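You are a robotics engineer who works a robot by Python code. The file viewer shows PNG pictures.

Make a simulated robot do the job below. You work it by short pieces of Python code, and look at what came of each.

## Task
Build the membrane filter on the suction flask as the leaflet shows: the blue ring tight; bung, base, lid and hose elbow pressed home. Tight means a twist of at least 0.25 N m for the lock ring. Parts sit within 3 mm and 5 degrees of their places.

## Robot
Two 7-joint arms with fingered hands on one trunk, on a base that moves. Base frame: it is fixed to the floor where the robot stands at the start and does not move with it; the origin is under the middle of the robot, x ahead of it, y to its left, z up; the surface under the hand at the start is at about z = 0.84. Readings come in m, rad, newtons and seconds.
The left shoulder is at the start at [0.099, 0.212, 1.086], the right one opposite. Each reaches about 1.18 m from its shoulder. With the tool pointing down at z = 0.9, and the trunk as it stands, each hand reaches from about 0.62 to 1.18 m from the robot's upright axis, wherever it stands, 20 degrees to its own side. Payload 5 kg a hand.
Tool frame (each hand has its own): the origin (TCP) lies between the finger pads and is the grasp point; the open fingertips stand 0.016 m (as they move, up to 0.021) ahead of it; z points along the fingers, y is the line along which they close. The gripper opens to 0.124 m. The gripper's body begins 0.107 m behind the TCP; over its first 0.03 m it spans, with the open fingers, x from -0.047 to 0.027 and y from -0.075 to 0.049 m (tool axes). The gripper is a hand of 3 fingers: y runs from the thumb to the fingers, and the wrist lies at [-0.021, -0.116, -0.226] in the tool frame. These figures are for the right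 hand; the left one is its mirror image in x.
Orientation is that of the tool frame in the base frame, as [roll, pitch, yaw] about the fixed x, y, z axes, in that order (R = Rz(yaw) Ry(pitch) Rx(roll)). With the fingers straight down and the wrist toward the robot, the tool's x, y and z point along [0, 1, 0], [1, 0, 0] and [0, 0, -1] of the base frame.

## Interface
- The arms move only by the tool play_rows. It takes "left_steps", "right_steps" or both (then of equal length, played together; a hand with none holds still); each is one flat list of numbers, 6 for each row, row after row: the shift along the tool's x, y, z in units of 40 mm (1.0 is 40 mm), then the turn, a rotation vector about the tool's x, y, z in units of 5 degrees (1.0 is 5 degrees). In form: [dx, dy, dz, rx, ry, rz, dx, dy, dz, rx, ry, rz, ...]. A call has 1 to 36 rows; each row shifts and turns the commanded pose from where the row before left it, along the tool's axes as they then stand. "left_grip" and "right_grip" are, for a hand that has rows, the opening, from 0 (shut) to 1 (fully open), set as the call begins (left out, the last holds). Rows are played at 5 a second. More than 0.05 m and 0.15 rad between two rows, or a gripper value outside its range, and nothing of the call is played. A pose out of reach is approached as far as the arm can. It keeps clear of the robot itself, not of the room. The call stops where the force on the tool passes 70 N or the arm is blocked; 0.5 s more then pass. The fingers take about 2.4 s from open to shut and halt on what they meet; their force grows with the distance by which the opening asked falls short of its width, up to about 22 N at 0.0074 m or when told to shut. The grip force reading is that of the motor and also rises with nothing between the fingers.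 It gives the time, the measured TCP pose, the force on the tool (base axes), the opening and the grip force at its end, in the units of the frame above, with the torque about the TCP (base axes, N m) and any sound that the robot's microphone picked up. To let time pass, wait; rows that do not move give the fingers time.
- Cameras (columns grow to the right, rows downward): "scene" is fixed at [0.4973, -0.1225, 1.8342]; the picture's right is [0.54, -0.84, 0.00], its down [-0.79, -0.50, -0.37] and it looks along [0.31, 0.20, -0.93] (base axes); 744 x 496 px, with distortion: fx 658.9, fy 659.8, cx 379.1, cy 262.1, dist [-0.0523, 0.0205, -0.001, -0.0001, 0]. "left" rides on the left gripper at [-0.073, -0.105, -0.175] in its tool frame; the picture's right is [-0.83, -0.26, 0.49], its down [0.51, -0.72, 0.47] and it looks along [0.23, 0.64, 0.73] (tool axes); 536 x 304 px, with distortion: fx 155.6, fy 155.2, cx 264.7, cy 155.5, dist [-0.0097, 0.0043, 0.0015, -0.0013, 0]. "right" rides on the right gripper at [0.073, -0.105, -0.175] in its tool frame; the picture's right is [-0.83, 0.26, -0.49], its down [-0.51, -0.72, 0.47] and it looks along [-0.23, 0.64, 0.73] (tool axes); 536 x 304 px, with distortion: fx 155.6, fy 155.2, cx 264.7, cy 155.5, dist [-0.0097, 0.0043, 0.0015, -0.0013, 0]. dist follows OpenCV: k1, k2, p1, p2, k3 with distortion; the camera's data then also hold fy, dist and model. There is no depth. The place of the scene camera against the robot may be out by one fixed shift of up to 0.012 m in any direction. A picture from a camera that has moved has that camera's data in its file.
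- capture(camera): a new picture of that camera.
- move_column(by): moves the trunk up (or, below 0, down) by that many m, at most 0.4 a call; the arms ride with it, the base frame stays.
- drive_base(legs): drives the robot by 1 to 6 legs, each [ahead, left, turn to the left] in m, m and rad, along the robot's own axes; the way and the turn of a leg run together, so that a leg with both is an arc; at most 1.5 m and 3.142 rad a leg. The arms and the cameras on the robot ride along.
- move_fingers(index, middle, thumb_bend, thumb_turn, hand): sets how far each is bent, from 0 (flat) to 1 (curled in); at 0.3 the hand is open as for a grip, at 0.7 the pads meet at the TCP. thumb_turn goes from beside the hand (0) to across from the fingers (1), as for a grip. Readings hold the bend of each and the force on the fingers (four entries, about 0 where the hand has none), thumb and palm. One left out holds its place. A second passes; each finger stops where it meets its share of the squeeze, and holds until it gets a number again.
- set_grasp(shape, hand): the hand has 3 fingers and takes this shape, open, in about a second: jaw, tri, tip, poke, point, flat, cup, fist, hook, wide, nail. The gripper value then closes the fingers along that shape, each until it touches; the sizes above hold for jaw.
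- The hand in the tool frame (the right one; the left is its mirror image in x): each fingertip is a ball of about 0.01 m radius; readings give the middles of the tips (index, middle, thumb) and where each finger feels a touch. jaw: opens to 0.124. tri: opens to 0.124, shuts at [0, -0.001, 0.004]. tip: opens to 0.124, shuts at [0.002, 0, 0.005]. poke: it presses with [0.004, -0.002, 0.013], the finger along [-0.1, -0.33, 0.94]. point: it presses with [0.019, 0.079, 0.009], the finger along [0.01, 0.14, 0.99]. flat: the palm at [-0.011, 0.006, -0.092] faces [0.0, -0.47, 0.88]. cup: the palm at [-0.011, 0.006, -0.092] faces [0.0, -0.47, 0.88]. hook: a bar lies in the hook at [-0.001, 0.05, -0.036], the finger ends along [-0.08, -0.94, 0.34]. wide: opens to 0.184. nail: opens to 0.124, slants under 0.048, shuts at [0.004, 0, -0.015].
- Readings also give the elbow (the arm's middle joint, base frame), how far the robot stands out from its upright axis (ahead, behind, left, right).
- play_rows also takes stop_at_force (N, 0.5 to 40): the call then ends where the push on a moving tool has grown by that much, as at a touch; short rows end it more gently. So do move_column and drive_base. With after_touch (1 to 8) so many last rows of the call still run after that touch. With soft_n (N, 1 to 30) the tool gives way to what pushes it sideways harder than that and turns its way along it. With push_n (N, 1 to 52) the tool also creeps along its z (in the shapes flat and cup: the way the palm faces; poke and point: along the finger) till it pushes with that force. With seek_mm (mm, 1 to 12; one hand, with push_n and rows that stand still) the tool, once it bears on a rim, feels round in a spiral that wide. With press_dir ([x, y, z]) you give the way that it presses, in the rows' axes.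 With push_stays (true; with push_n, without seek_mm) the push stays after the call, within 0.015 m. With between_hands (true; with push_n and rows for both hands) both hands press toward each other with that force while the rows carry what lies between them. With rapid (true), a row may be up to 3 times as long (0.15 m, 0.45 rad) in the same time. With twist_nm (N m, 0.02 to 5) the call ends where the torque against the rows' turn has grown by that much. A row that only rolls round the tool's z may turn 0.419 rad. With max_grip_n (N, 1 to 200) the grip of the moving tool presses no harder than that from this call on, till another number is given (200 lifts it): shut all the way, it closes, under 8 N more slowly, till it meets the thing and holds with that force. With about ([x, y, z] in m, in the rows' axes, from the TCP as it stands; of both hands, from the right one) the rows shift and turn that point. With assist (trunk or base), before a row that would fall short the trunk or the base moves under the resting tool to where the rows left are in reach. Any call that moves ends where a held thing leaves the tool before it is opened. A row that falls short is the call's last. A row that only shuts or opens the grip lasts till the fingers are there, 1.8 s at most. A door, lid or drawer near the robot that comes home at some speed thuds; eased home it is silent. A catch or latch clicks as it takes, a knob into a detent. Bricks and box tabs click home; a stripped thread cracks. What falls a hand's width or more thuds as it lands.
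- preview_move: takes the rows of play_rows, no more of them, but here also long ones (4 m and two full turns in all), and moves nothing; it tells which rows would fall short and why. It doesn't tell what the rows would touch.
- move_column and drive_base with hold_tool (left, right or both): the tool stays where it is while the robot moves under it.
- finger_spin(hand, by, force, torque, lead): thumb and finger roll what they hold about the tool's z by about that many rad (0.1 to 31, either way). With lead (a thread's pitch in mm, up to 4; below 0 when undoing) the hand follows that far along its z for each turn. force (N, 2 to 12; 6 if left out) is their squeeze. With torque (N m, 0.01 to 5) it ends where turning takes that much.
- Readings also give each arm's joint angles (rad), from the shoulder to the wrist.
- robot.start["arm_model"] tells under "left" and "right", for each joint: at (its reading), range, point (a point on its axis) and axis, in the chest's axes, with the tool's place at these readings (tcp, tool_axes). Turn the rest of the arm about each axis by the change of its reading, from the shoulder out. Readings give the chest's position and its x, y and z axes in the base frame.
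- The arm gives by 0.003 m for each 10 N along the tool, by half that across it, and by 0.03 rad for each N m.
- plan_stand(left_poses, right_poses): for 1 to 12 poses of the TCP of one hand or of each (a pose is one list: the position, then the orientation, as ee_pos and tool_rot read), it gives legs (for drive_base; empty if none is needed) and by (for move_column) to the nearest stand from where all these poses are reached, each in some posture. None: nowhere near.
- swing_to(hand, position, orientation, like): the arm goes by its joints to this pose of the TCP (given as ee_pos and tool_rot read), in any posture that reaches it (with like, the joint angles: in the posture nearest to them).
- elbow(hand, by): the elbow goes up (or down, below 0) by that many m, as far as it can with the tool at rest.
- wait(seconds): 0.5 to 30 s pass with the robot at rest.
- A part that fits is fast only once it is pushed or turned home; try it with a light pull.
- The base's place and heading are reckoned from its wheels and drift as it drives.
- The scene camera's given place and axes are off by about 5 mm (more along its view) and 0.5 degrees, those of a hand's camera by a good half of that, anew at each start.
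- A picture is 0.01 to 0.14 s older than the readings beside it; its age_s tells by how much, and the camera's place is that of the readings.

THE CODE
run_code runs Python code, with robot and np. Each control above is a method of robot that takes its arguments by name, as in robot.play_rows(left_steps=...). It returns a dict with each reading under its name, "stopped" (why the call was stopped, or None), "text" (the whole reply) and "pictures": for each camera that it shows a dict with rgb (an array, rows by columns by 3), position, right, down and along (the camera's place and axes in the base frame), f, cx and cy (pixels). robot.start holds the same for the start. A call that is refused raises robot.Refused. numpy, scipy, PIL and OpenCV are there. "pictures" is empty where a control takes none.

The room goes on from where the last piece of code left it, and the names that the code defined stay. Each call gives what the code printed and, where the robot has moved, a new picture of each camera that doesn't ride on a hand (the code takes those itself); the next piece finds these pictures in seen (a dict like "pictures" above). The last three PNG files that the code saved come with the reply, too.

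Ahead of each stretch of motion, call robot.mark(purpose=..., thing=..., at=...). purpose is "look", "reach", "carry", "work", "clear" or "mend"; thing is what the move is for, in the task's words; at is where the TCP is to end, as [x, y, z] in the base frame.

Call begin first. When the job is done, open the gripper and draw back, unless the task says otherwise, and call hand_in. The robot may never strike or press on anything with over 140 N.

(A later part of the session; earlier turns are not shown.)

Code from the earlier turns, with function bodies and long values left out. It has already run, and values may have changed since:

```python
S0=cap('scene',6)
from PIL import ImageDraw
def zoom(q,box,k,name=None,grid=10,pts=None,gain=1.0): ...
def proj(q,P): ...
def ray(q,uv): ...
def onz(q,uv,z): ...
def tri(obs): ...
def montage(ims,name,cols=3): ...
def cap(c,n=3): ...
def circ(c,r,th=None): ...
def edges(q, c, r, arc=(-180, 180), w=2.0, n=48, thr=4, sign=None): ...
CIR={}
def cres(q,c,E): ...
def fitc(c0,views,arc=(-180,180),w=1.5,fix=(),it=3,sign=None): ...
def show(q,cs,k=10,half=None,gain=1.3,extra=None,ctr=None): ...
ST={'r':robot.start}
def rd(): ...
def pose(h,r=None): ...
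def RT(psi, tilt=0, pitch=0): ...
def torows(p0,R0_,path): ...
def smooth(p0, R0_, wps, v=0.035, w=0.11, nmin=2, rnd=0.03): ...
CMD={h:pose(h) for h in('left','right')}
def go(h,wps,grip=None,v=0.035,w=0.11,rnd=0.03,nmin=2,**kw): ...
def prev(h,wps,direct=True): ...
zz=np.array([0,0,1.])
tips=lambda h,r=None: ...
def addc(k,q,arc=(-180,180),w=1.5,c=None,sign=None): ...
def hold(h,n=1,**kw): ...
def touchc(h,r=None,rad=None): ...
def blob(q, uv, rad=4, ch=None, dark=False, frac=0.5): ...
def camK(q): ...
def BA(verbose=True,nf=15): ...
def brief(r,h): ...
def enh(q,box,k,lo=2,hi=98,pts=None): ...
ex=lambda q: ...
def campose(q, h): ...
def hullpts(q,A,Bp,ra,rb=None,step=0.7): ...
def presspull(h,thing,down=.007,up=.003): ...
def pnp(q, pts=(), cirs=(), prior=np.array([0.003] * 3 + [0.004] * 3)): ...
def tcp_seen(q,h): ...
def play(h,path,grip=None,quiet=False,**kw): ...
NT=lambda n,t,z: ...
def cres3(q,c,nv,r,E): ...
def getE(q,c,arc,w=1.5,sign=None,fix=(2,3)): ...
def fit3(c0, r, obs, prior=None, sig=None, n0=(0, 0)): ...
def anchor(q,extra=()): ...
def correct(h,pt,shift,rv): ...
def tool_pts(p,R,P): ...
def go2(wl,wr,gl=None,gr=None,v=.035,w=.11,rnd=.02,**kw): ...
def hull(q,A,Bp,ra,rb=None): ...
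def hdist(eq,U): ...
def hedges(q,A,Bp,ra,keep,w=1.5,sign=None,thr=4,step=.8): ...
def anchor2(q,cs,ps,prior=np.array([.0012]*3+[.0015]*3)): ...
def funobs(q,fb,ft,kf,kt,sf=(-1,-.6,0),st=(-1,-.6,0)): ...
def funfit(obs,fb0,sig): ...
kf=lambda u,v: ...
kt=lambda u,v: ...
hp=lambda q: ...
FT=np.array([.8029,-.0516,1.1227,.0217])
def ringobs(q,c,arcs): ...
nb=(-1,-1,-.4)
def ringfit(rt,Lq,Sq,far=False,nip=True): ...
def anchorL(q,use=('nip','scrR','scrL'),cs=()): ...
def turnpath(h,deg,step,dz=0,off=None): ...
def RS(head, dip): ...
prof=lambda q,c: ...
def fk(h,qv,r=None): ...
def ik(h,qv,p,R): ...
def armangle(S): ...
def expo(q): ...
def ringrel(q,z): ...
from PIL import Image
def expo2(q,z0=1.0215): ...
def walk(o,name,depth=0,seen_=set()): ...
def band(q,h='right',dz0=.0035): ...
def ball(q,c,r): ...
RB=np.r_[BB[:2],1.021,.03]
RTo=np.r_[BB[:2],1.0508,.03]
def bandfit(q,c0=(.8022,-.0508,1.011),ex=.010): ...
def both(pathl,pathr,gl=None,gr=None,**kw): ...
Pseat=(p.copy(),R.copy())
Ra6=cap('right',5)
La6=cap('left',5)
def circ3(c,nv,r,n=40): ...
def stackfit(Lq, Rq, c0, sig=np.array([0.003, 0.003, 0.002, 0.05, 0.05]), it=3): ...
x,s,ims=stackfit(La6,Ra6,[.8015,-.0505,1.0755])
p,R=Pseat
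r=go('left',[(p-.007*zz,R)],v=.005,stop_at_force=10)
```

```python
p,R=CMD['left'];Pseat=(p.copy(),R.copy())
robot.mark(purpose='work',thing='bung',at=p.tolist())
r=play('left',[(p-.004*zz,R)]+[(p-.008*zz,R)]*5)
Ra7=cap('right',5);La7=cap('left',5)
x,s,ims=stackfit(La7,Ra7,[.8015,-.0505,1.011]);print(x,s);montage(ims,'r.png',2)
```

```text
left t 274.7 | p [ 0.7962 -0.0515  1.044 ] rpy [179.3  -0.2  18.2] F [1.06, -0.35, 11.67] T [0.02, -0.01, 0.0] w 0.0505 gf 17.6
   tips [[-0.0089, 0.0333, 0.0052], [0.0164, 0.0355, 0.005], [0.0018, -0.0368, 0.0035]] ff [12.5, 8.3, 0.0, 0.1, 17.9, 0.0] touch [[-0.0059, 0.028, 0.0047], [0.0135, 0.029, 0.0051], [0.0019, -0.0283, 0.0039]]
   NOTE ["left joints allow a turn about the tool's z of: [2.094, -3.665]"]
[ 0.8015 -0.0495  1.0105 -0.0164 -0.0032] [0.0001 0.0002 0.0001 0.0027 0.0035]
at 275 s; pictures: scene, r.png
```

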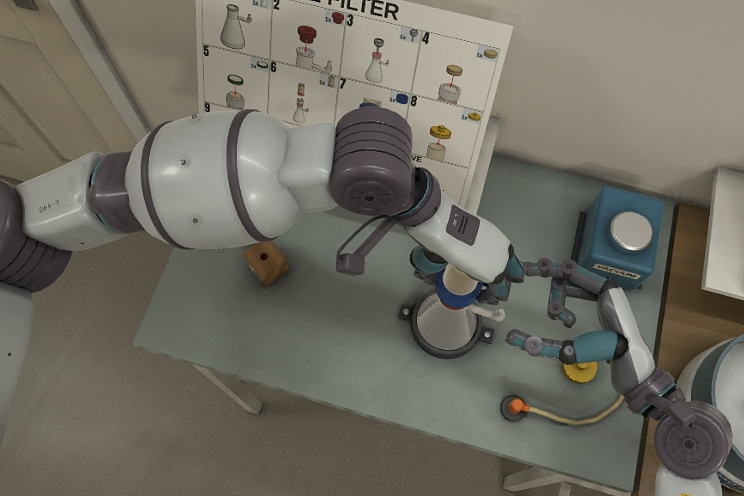

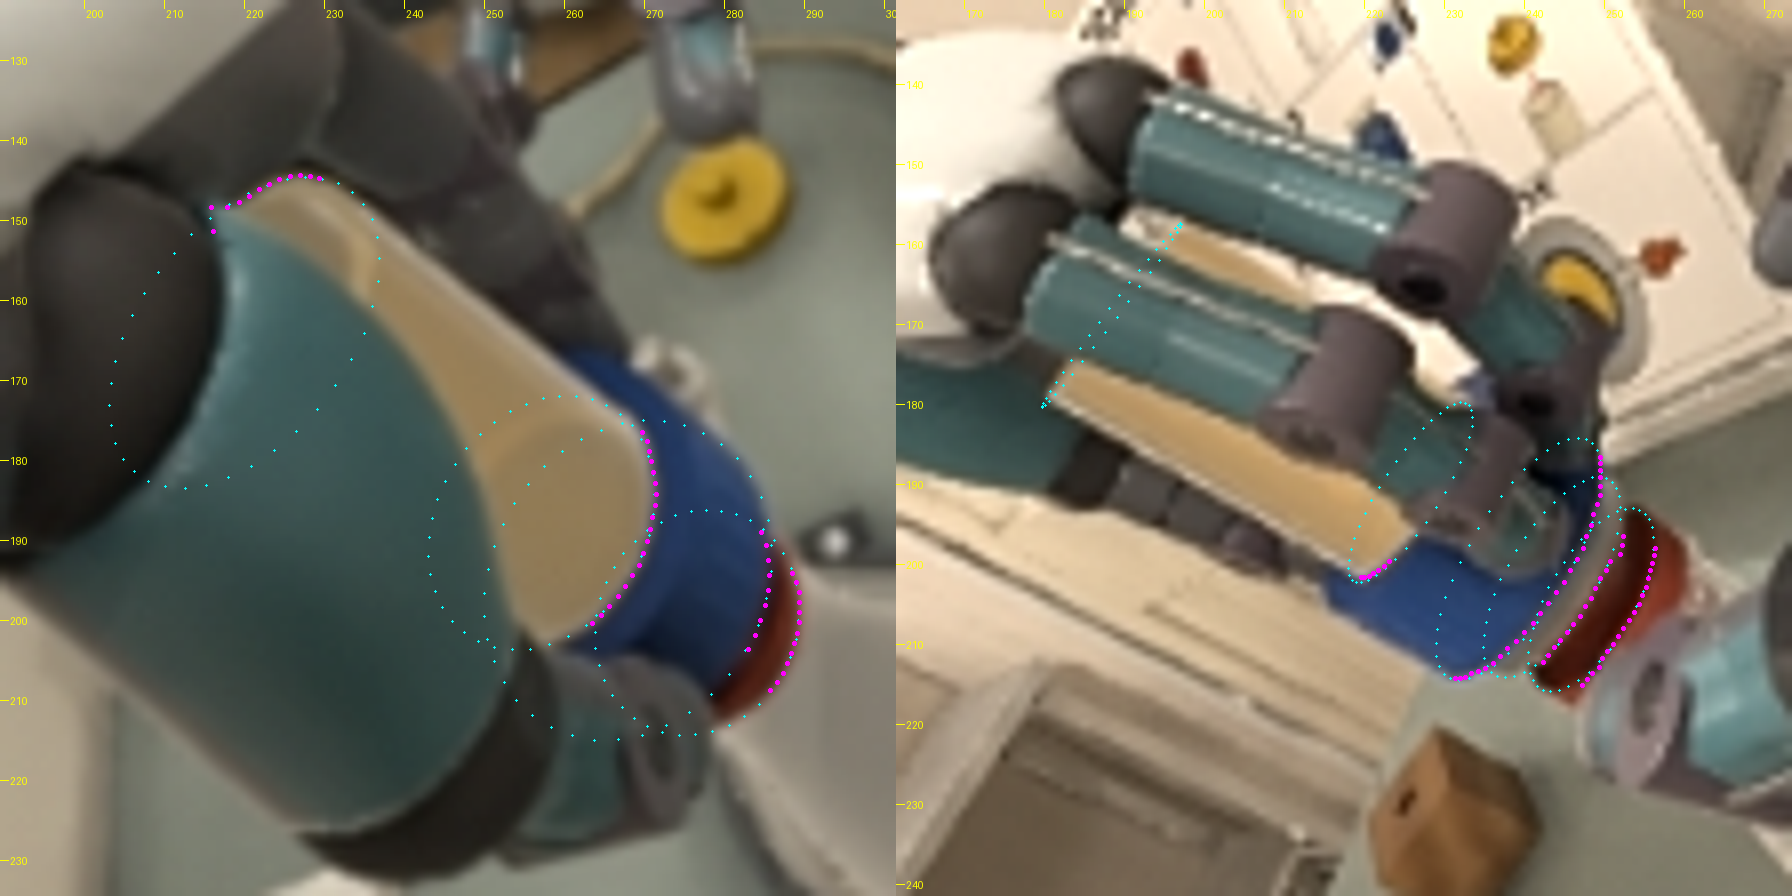

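```python
p,R=Pseat
robot.mark(purpose='work',thing='bung',at=(p+.004*zz).tolist())
r=play('left',[(p-.003*zz,R),(p+.002*zz,R),(p+.0045*zz,R),(p+.0045*zz,R),(p+.0045*zz,R),(p+.0045*zz,R)])
Ra8=cap('right',5)
montage([zoom(Ra7,(215,175,285,235),13,grid=10,gain=1.4),zoom(Ra8,(215,175,285,235),13,grid=10,gain=1.4)],'r.png',2)
```

```text
left t 276.0 | p [ 0.7983 -0.0521  1.0471] rpy [179.6   0.1  18. ] F [0.27, -0.15, -2.42] T [0.02, 0.0, -0.03] w 0.0507 gf 18.4
   tips [[-0.0087, 0.0348, 0.0044], [0.015, 0.0368, 0.0055], [0.0006, -0.0369, 0.0035]] ff [12.8, 7.7, 0.1, 0.0, 17.7, 0.0] touch [[-0.0067, 0.0275, 0.0042], [0.0131, 0.0288, 0.0042], [0.002, -0.0286, 0.0036]]
   NOTE ["left joints allow a turn about the tool's z of: [1.745, -3.665]"]
at 276 s; pictures: scene, r.png
```

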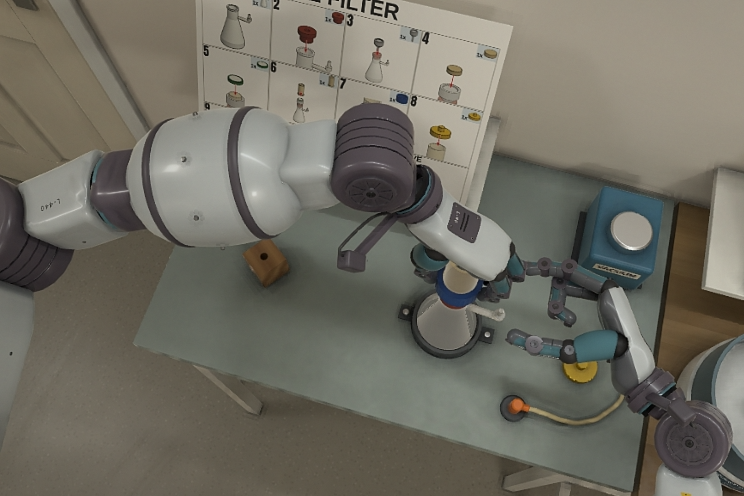

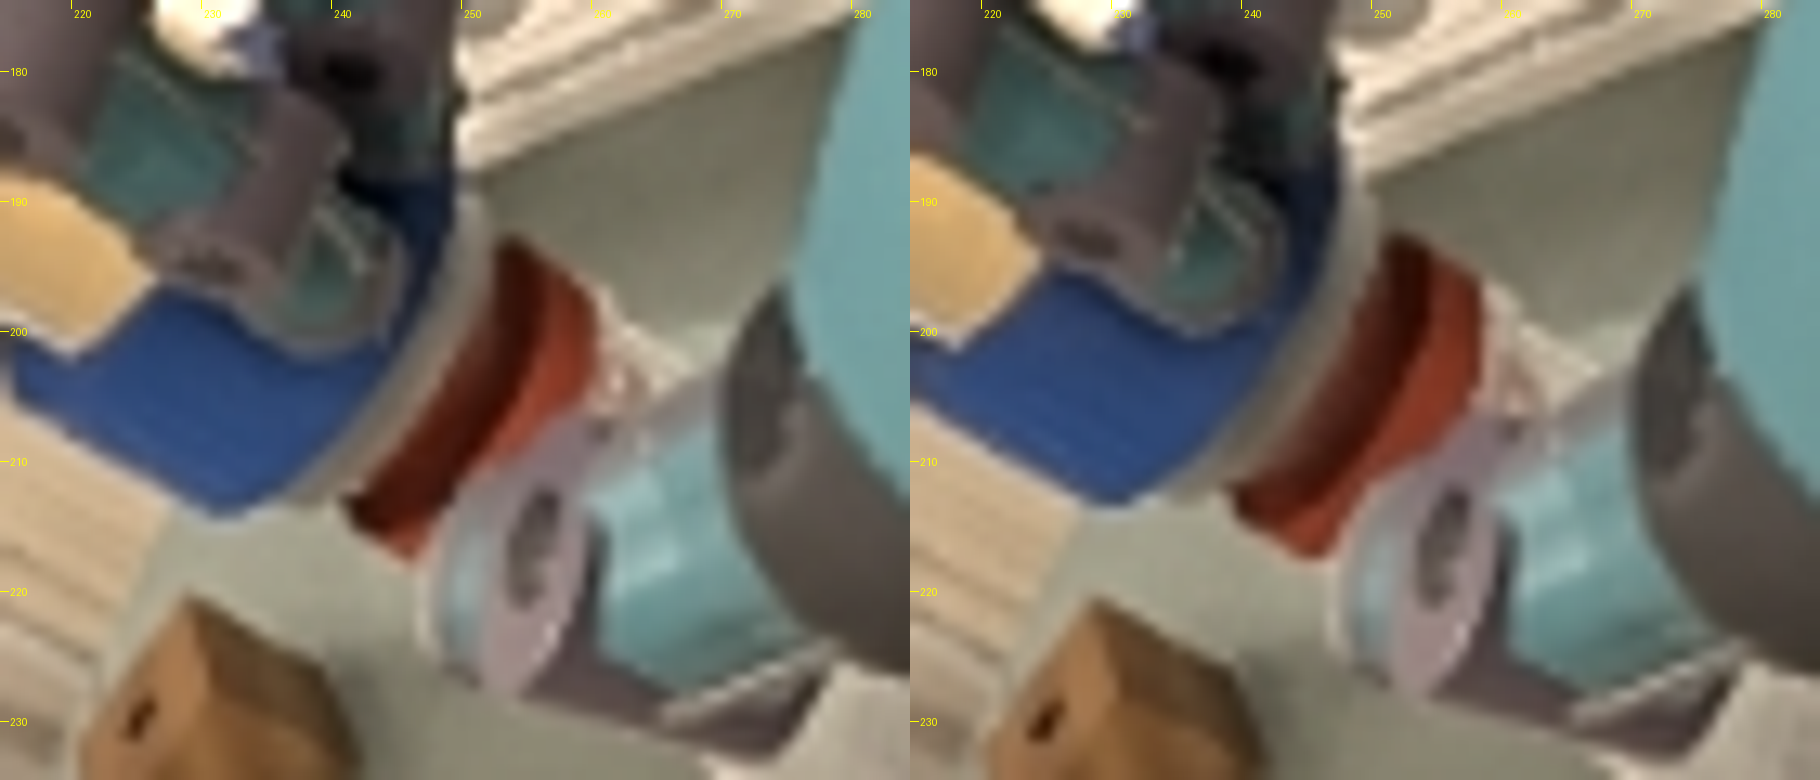

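```python
p,R=Pseat
robot.mark(purpose='mend',thing='bung',at=[0.8045,-0.0545,0.9975])
r=play('left',[(p+.002*zz,R),(p+.0005*zz,R)],quiet=True)
Rb2=RS(106,20)
cb=np.array([.8018,-.0502,.9960])
pb=cb-Rb2@np.array([.0005,-.001,.004])+np.array([.0012,-.0008,0]);print(pb)
pmid=pb-Rb2[:,2]*.035+.004*zz
r=go2([(p+.002*zz,R)],[(pmid,Rb2),(pb,Rb2)],gl=.6,gr=.56,v=.014,w=.05,rnd=.01)
Rc=cap('right',5);Lc=cap('left',5)
for q in (Rc,Lc):q['d']=np.zeros(6)
x,s,ims=stackfit(Lc,Rc,[.8015,-.0505,1.011]);print(x,s);montage(ims,'r.png',2)
pc,Rc_=campose(Rc,'right');print(Rc_.T@(x[:3]-.0168*zz-pc))
```

```text
[ 0.805  -0.0545  0.9969]
left t 279.1 | p [ 0.7973 -0.0518  1.0451] rpy [179.6   0.1  18. ] F [0.1, 0.5, 0.5] T [0.0, 0.03, 0.04] w 0.0741 gf 0.1
   tips [[-0.0082, 0.0474, 0.0045], [0.0165, 0.0474, 0.0046], [-0.0001, -0.0475, 0.004]] ff [0.1, 0.0, 0.1, 0.0, 0.0, 0.0] touch None
   NOTE ["left joints allow a turn about the tool's z of: [1.92, -3.665]", "right joints allow a turn about the tool's z of: [2.793, -0.349]"]
right t 279.1 | p [ 0.8048 -0.0566  0.996 ] rpy [178.1 -69.9 107.6] F [0.0, -0.3, 0.8] T [-0.05, 0.01, 0.04] w 0.0694 gf 0.1
   tips [[0.0005, 0.0439, 0.004], [-0.0124, -0.0047, -0.0561], [-0.0004, -0.046, 0.0033]] ff [0.0, 0.0, 0.1, 0.1, 0.0, 0.0] touch None
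   NOTE ["left joints allow a turn about the tool's z of: [1.92, -3.665]", "right joints allow a turn about the tool's z of: [2.793, -0.349]"]
[ 0.802  -0.0506  1.0113 -0.0126 -0.0003] [0.0001 0.0002 0.0001 0.0028 0.0035]
[ 0.0004 -0.0003  0.0062]
at 279 s; pictures: scene, r.png
```

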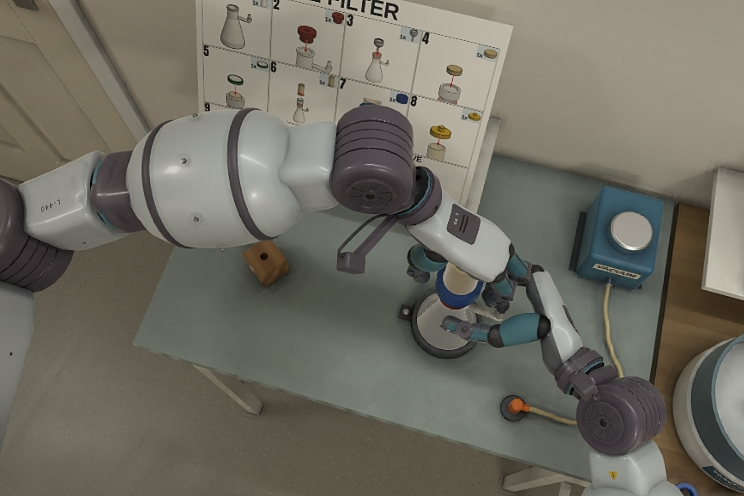

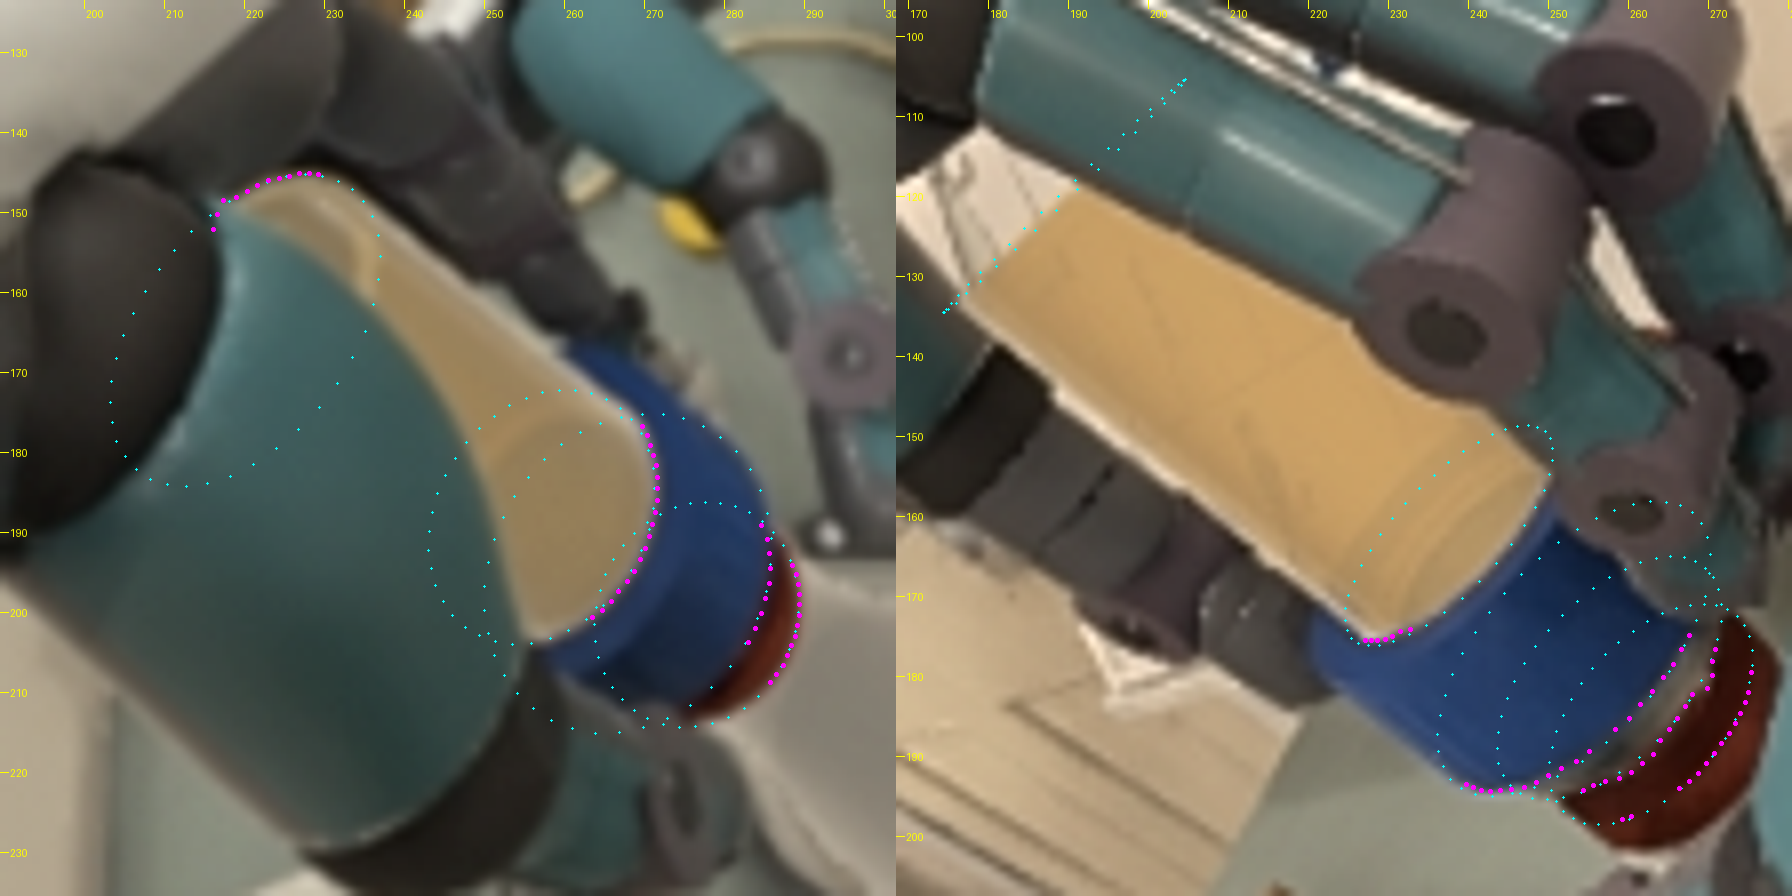

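```python
pr,Rr=CMD['right'];hd=Rr[:,2].copy();hd[2]=0;hd/=np.linalg.norm(hd)
pr2=pr+.0015*hd+.0005*zz
r=play('right',[(pr2,Rr)]*7,grip=0)
if r['right_finger forces'][0]>12 and r['right_finger forces'][4]>12:
    robot.mark(purpose='work',thing='bung',at=pr2.tolist())
    Pb=CMD['right']
    r=play('right',[(pr2-.002*zz,Rr),(pr2-.004*zz,Rr)]+[(pr2-.005*zz,Rr)]*4)
```

```text
right t 281.0 | p [ 0.8049 -0.0562  0.9953] rpy [178.3 -69.8 107.4] F [0.01, 0.06, 0.04] T [-0.02, 0.03, 0.06] w 0.0391 gf 22.3
   tips [[0.0008, 0.028, 0.0059], [-0.0124, -0.0054, -0.0613], [0.0001, -0.0305, 0.0041]] ff [20.1, 0.1, 0.0, 0.0, 19.8, 0.0] touch [[0.0011, 0.0222, 0.0038], None, [0.0007, -0.0241, 0.0059]]
   NOTE ["right joints allow a turn about the tool's z of: [2.967, -0.349]"]
right t 282.4 | p [ 0.8049 -0.0556  0.9937] rpy [178.1 -69.9 107.6] F [-0.26, -0.03, 6.57] T [0.04, -0.05, 0.02] w 0.0388 gf 21.9
   tips [[0.0008, 0.028, 0.0059], [-0.0125, -0.0025, -0.0709], [0.0012, -0.0312, 0.0026]] ff [21.9, 0.0, 0.0, 0.0, 21.0, 0.0] touch [[0.0006, 0.0222, 0.0042], None, [0.0021, -0.0239, 0.0047]]
   NOTE ["right joints allow a turn about the tool's z of: [2.967, -0.349]", 'heard: snap']
at 282 s; pictures: scene
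```

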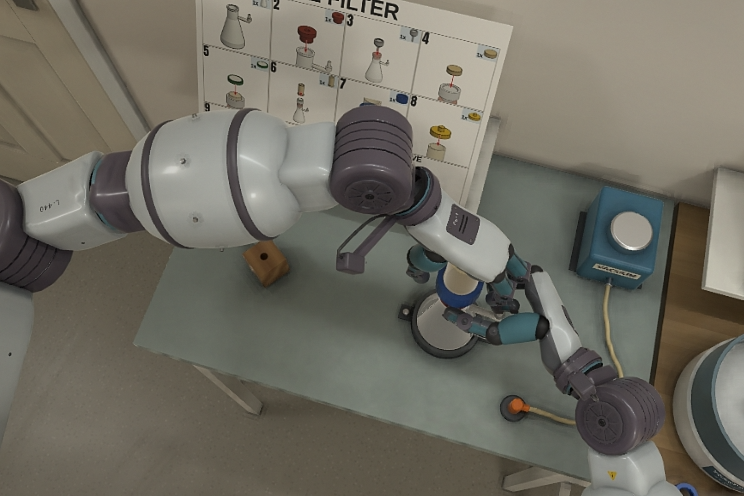

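```python
p,R=Pb
Rd0=cap('right',5);Sd0=cap('scene')
r=play('right',[(p-.001*zz,R),(p+.002*zz,R)]+[(p+.004*zz,R)]*4)
Rd1=cap('right',5);Sd1=cap('scene')
montage([zoom(Rd0,(230,150,350,260),7,grid=10,gain=1.4),zoom(Rd1,(230,150,350,260),7,grid=10,gain=1.4)],'r.png',2)
```

```text
right t 283.7 | p [ 0.8064 -0.055   0.999 ] rpy [179.  -69.9 106.8] F [-0.29, -0.36, -4.72] T [-0.03, 0.05, -0.01] w 0.038 gf 22.1
   tips [[0.0008, 0.028, 0.0059], [-0.0125, -0.0025, -0.0709], [-0.0009, -0.0309, 0.0027]] ff [20.4, 0.1, 0.0, 0.0, 20.6, 0.1] touch [[0.0007, 0.0218, 0.0042], None, [-0.0005, -0.024, 0.0051]]
   NOTE ["right joints allow a turn about the tool's z of: [2.793, -0.349]"]
at 284 s; pictures: scene, r.png
```

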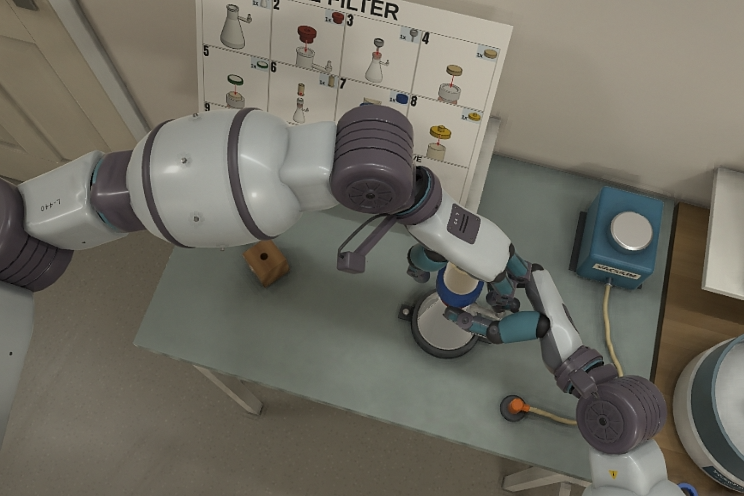

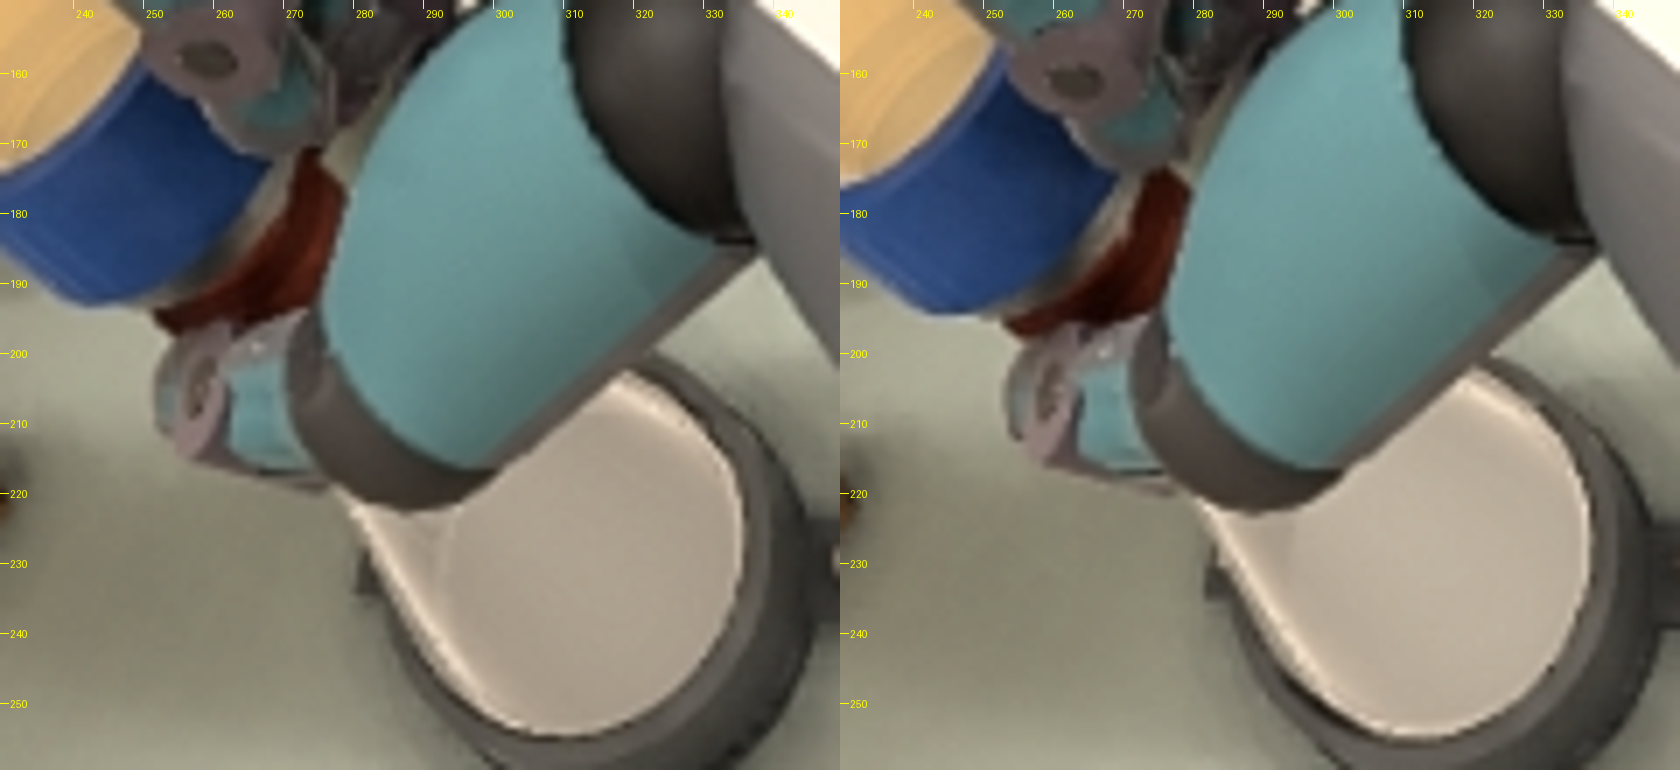

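```python
p,R=Pb
robot.mark(purpose='clear',thing='bung',at=(p-R[:,2]*.085).tolist())
r=play('right',[(p+.0015*zz,R),(p+.0003*zz,R)],quiet=True)
r=hold('right',1,grip=.6,quiet=True)
if r['right_gripper_width']<.064: r=hold('right',1,quiet=True)
brief(r,'right')
Rl=RT(108)
lidc=np.array([0.8512,-0.2603,0.8528])
pre=lidc+np.array([0,0,.06])-Rl@np.array([.003,0,0])
wr=[(p-R[:,2]*.085+.006*zz,R),(np.array([.848,-.225,1.0]),RS(107,60)),(pre,Rl)]
pl,Rl0=CMD['left']
wl=[(pl+.04*zz,Rl0),(pl+.045*zz-Rl0[:,0]*.075,Rl0),(np.array([.720,.0995,1.09]),RT(50))]
prev('right',wr);prev('left',wl)
```

```text
right t 286.1 | p [ 0.8043 -0.0554  0.9962] rpy [178.8 -69.7 106.9] F [0.19, -0.2, -0.4] T [0.01, -0.02, -0.01] w 0.0738 gf 0.1
   tips [[0.0007, 0.0481, 0.0058], [-0.013, -0.0056, -0.0571], [0.0001, -0.0482, 0.0038]] ff [0.0, 0.0, 0.0, 0.1, 0.1, 0.1] touch None
   NOTE ["right joints allow a turn about the tool's z of: [2.967, -0.349]"]
every row is in reach
right fingertips at the last pose, as now bent (base frame): [[0.896, -0.251, 0.907], [0.85, -0.28, 0.969], [0.805, -0.28, 0.907]]
every row is in reach
left fingertips at the last pose, as now bent (base frame): [[0.752, 0.064, 1.084], [0.767, 0.083, 1.084], [0.685, 0.132, 1.085]]
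at 286 s; pictures: scene
```

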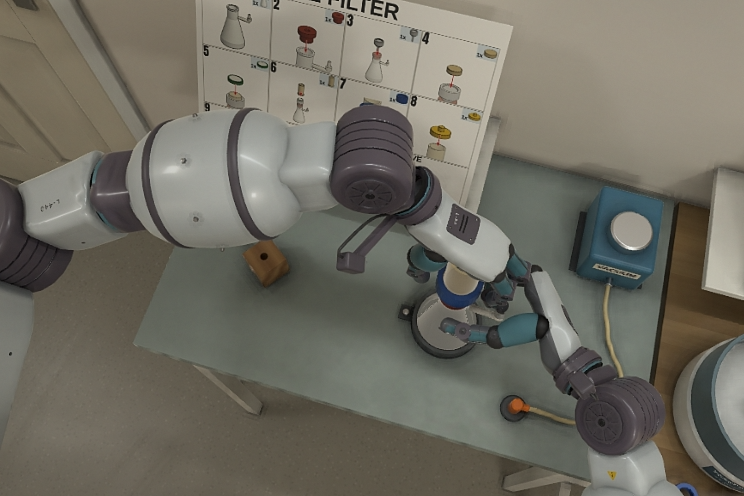

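```python
wl=[(np.r_[pl[:2],1.16],Rl0),(np.array([.765,.04,1.16]),RT(35)),(np.array([.720,.0995,1.10]),RT(50))]
pa=smooth(*CMD['left'],wl,.03,.11,2,.02);pb_=smooth(*CMD['right'],wr,.03,.11,2,.02);print(len(pa),len(pb_))
print(np.array([p for p,R in pa]).round(3));print(np.array([p for p,R in pb_]).round(3))
robot.mark(purpose='reach',thing='lid',at=pre.tolist())
r=go2(wl,wr,v=.03,rnd=.02)
r=robot.set_grasp(shape='nail',hand='right');ST['r']=r;brief(r,'right')
Re=cap('right',5);Le=cap('left',5);Se=cap('scene',5)
Image.fromarray(Re['rgb']).resize((1608,912),Image.BICUBIC).save('r.png')
Image.fromarray(Le['rgb']).resize((1608,912),Image.BICUBIC).save('l.png')
```

```text
13 17
[[ 0.797 -0.052  1.048]
 [ 0.797 -0.052  1.067]
 [ 0.797 -0.052  1.096]
 [ 0.797 -0.052  1.126]
 [ 0.796 -0.049  1.152]
 [ 0.789 -0.028  1.16 ]
 [ 0.779 -0.001  1.16 ]
 [ 0.769  0.027  1.16 ]
 [ 0.757  0.05   1.15 ]
 [ 0.744  0.068  1.131]
 [ 0.73   0.087  1.113]
 [ 0.721  0.098  1.101]
 [ 0.72   0.1    1.1  ]]
[[ 0.805 -0.055  0.998]
 [ 0.81  -0.071  1.006]
 [ 0.817 -0.096  1.017]
 [ 0.824 -0.122  1.028]
 [ 0.829 -0.14   1.029]
 [ 0.832 -0.155  1.024]
 [ 0.836 -0.169  1.019]
 [ 0.839 -0.184  1.014]
 [ 0.842 -0.199  1.009]
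 [ 0.845 -0.213  1.004]
 [ 0.848 -0.226  0.995]
 [ 0.849 -0.234  0.979]
 [ 0.85  -0.242  0.961]
 [ 0.851 -0.25   0.943]
 [ 0.852 -0.258  0.925]
 [ 0.852 -0.263  0.914]
 [ 0.852 -0.263  0.913]]
left t 289.9 | p [0.7213 0.0989 1.099 ] rpy [179.7   0.1  49.6] F [-0.2, -0.9, -0.3] T [-0.01, 0.02, 0.0] w 0.0741 gf 0.1
   tips [[-0.0082, 0.0474, 0.0045], [0.0165, 0.0474, 0.0046], [-0.0001, -0.0475, 0.004]] ff [0.0, 0.0, 0.1, 0.0, 0.1, 0.0] touch None
   NOTE ["left joints allow a turn about the tool's z of: [2.967, -2.793]", "right joints allow a turn about the tool's z of: [5.934, -0.175]"]
right t 289.9 | p [ 0.8513 -0.2659  0.9117] rpy [179.6   0.1 107.5] F [0.1, -0.4, -0.2] T [-0.01, 0.0, -0.02] w 0.0746 gf 0.0
   tips [[0.0007, 0.0481, 0.0058], [-0.013, -0.0056, -0.0571], [0.0001, -0.0482, 0.0038]] ff [0.1, 0.0, 0.0, 0.0, 0.1, 0.0] touch None
   NOTE ["left joints allow a turn about the tool's z of: [2.967, -2.793]", "right joints allow a turn about the tool's z of: [5.934, -0.175]"]
right t 290.8 | p [ 0.8514 -0.2659  0.912 ] rpy [179.6   0.1 107.5] F [-1.0, 0.4, 0.0] T [0.0, -0.02, -0.02] w 0.1129 gf 0.1
   tips [[0.0, 0.0673, 0.0038], [-0.013, -0.0056, -0.0571], [0.0007, -0.0708, 0.0021]] ff [0.1, 0.0, 0.0, 0.1, 0.1, 0.0] touch None
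at 291 s; pictures: scene, r.png, l.png
```

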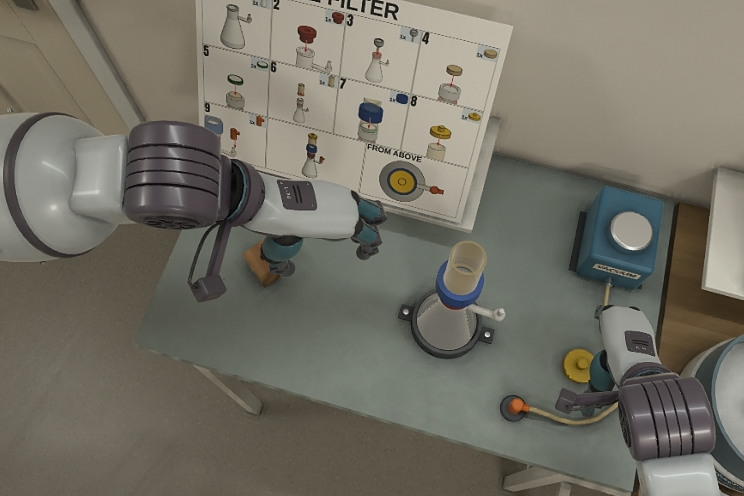

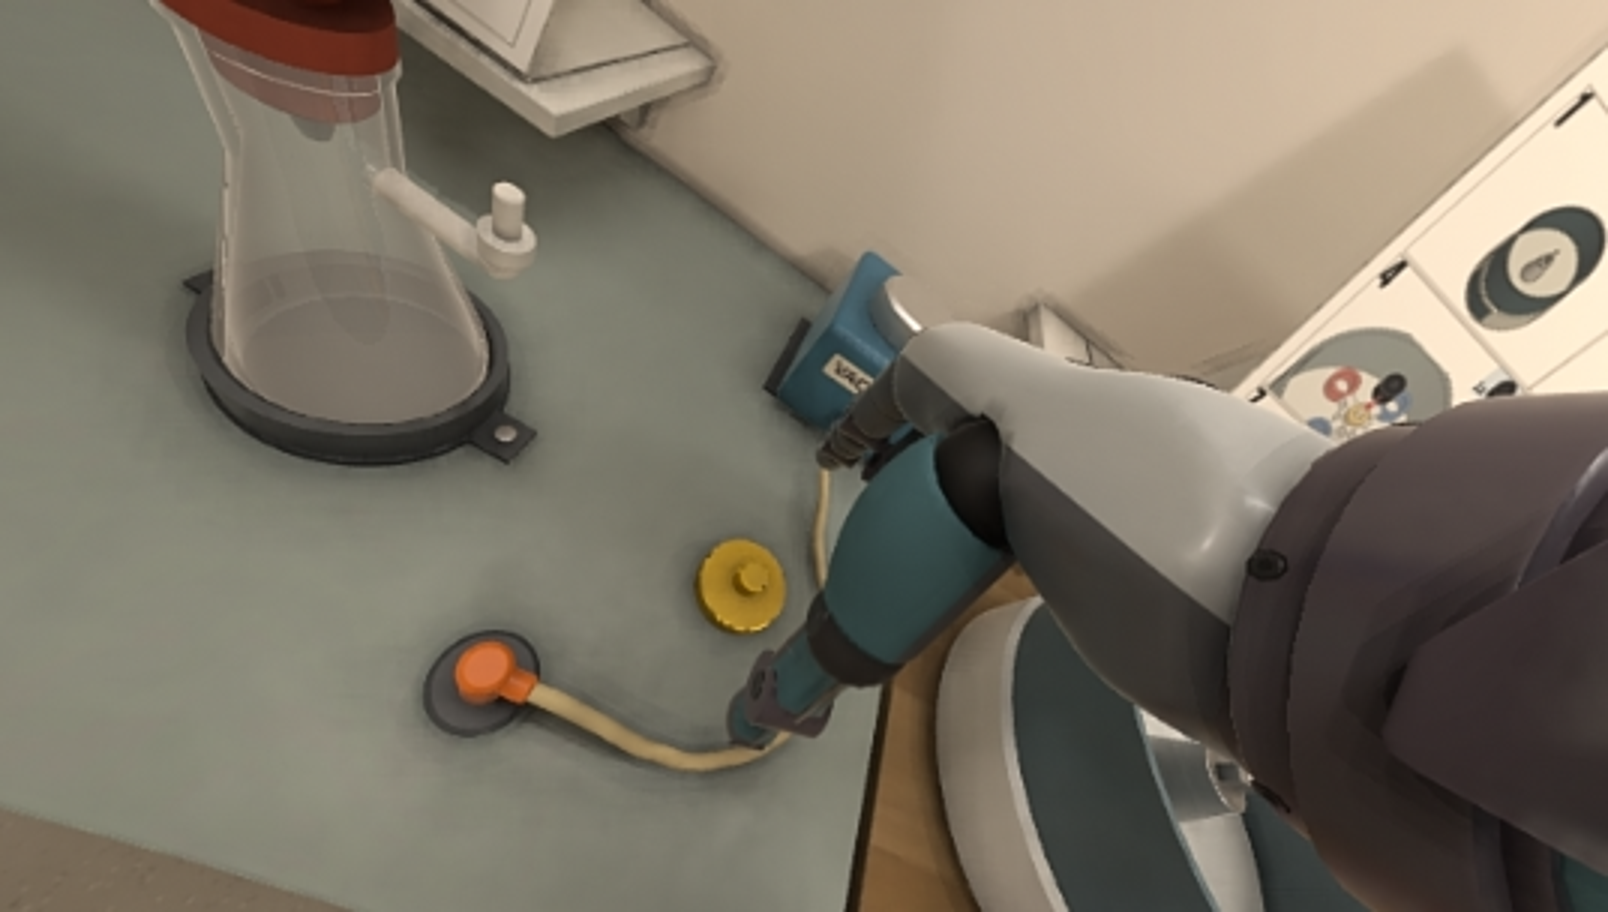

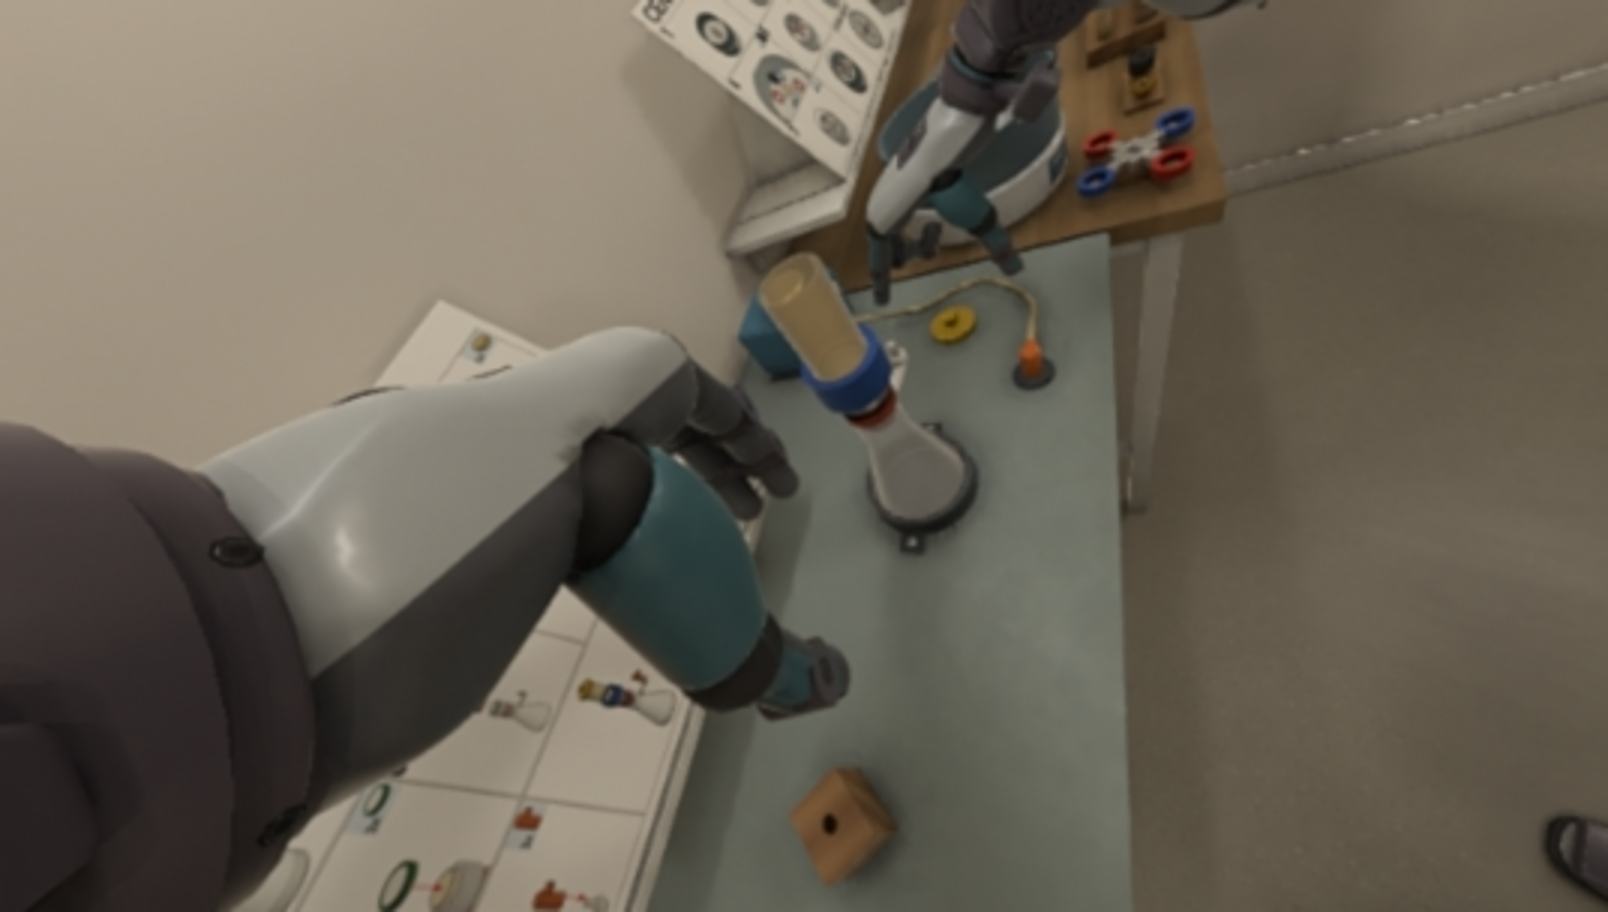

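```python
for q in (Re,Le,Se): q['d']=np.zeros(6)
Lc_=CIR['lid_t'];kn=np.r_[Lc_[:2],.8645,.0075]
ims=[show(Re,[Lc_,kn],k=14,half=22,gain=1.8),show(Se,[Lc_,kn],k=14,half=22,gain=1.5),show(Se,[FT,RTo],k=9,half=34,gain=1.3),
     show(Le,[FT,RTo,RB],k=9,half=34,gain=1.6),zoom(Re,(140,50,190,100),12,grid=10,gain=1.3),zoom(Re,(135,200,195,250),11,grid=10,gain=1.5)]
montage(ims,'m.png',3)
montage([zoom(S0,(415,115,465,175),12,grid=10,gain=1.1),zoom(S0,(195,110,255,170),12,grid=10,gain=1.1),zoom(S0,(285,125,345,185),12,grid=10,gain=1.1)],'m2.png',3)
```

```text
at 291 s; pictures: m.png
```

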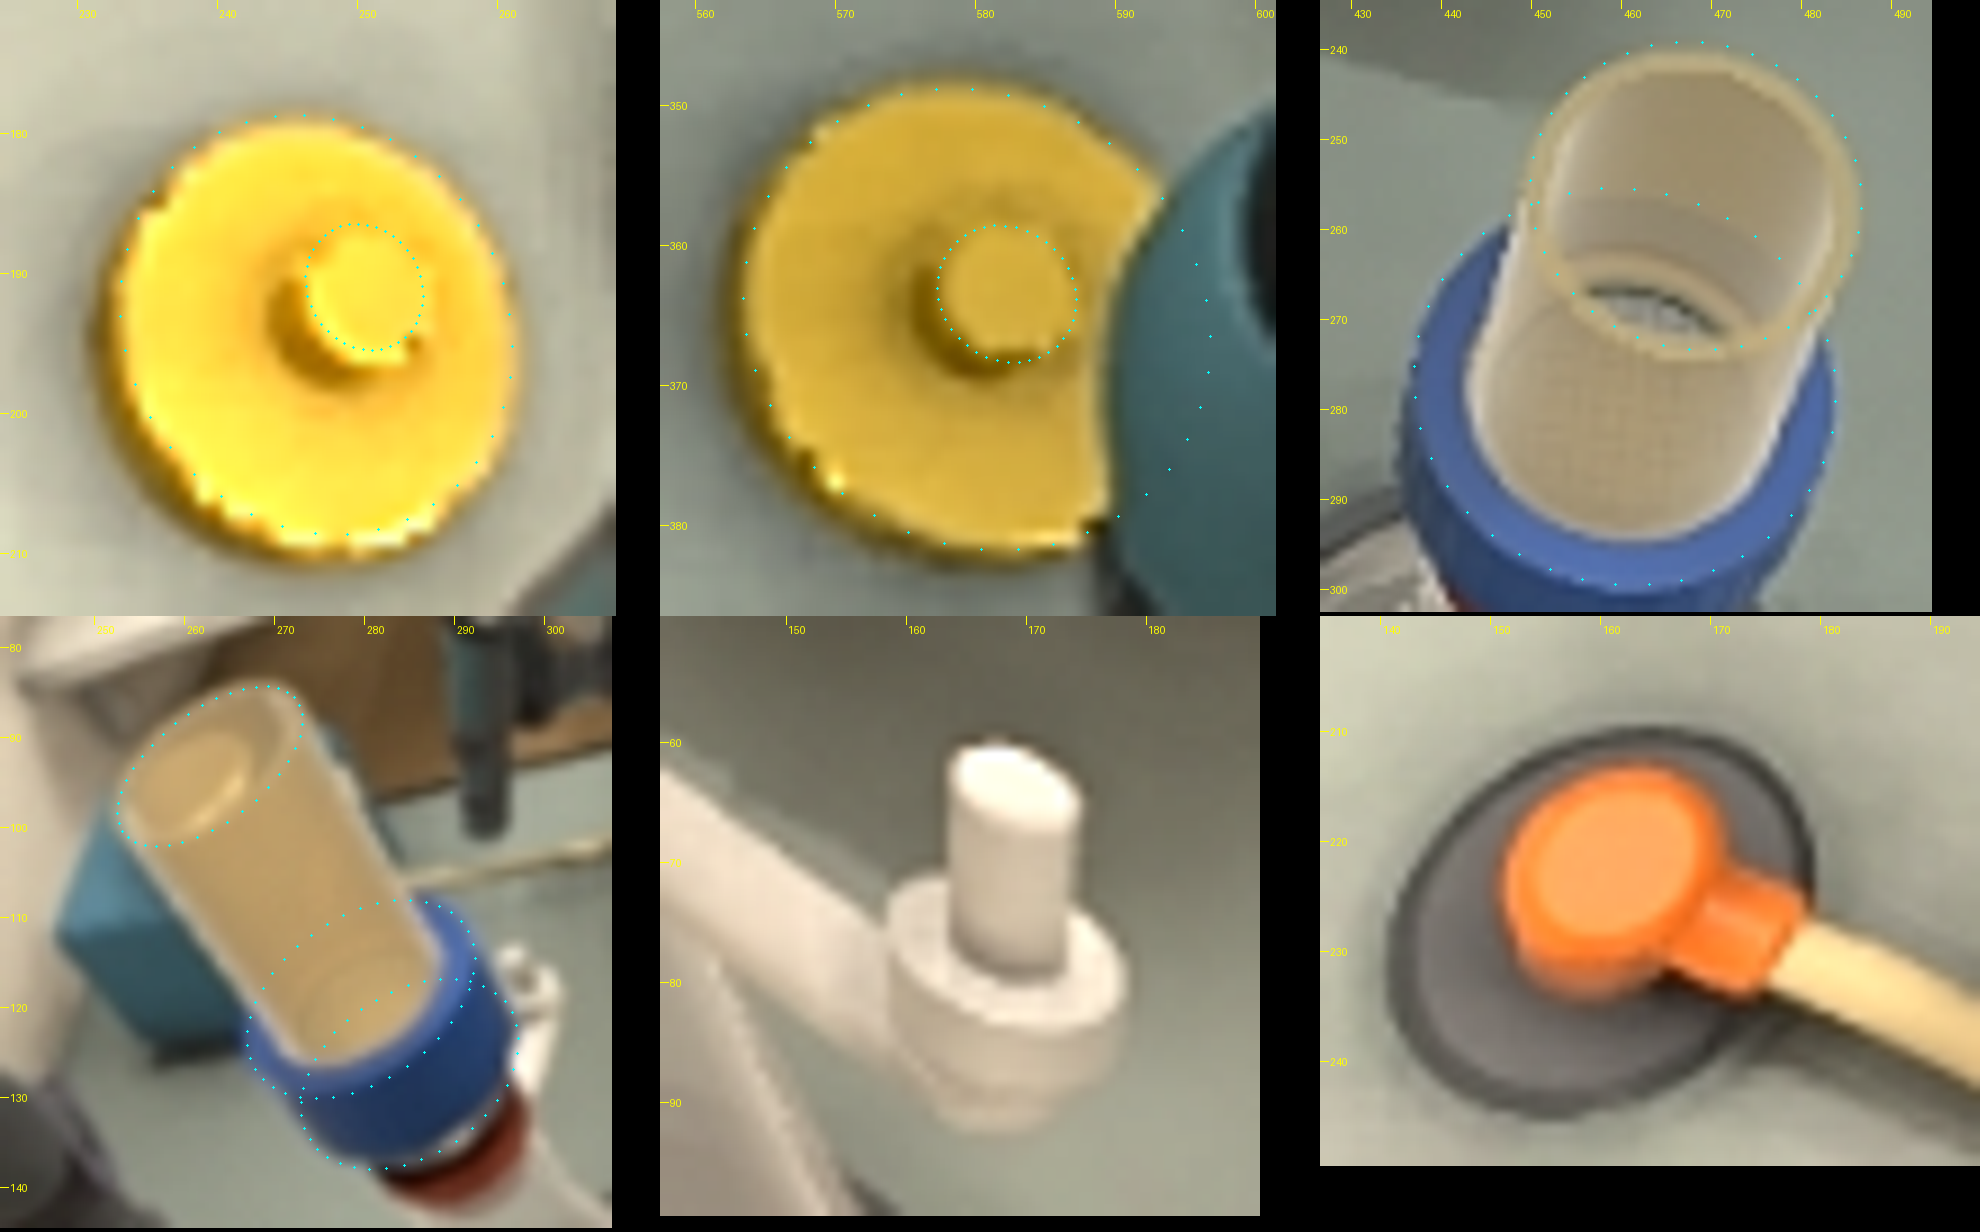

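```python
cl,Es,e=fitc(Lc_,[(Re,(95,265))],fix=(2,3),w=2,sign=(-.2,-.2,1));print('lid in Re',cl,e)
cl2,Es,e=fitc([*cl[:2],.8405,.0256],[(Re,(-70,70))],fix=(2,),w=2,sign=(1,1,1));print('lid bottom',cl2,e)
pe,Re_=campose(Re,'right');print('TCP',pe,CMD['right'][0],'lid rel',Re_.T@(cl[:3]-pe))
ft,Es,e=fitc(FT,[(Se,(70,290))],fix=(2,3),w=2.5,sign=(-1,-.3,.4));print('funnel top scene',ft,e)
rt,Es,e=fitc(RTo,[(Se,(-120,120))],fix=(2,3),w=2);print('ring top scene',rt,e)
ftl,Es,e=fitc(FT,[(Le,(70,290))],fix=(2,3),w=2);print('funnel top left',ftl,e)
zoom(Se,(480,295,520,335),20,'m.png',grid=5,gain=1.0)
```

```text
lid in Re [ 0.8491 -0.2617  0.8531  0.0256] [0.92]
lid bottom [ 0.8526 -0.2619  0.8405  0.0273] [0.09]
TCP [ 0.85   -0.2664  0.91  ] [ 0.8521 -0.2632  0.9128] lid rel [0.0047 0.0003 0.0569]
funnel top scene [ 0.8016 -0.0518  1.1227  0.0217] [0.25]
ring top scene [ 0.8016 -0.0511  1.0508  0.03  ] [0.42]
funnel top left [ 0.8051 -0.0537  1.1227  0.0217] [0.26]
at 291 s; pictures: m.png
```

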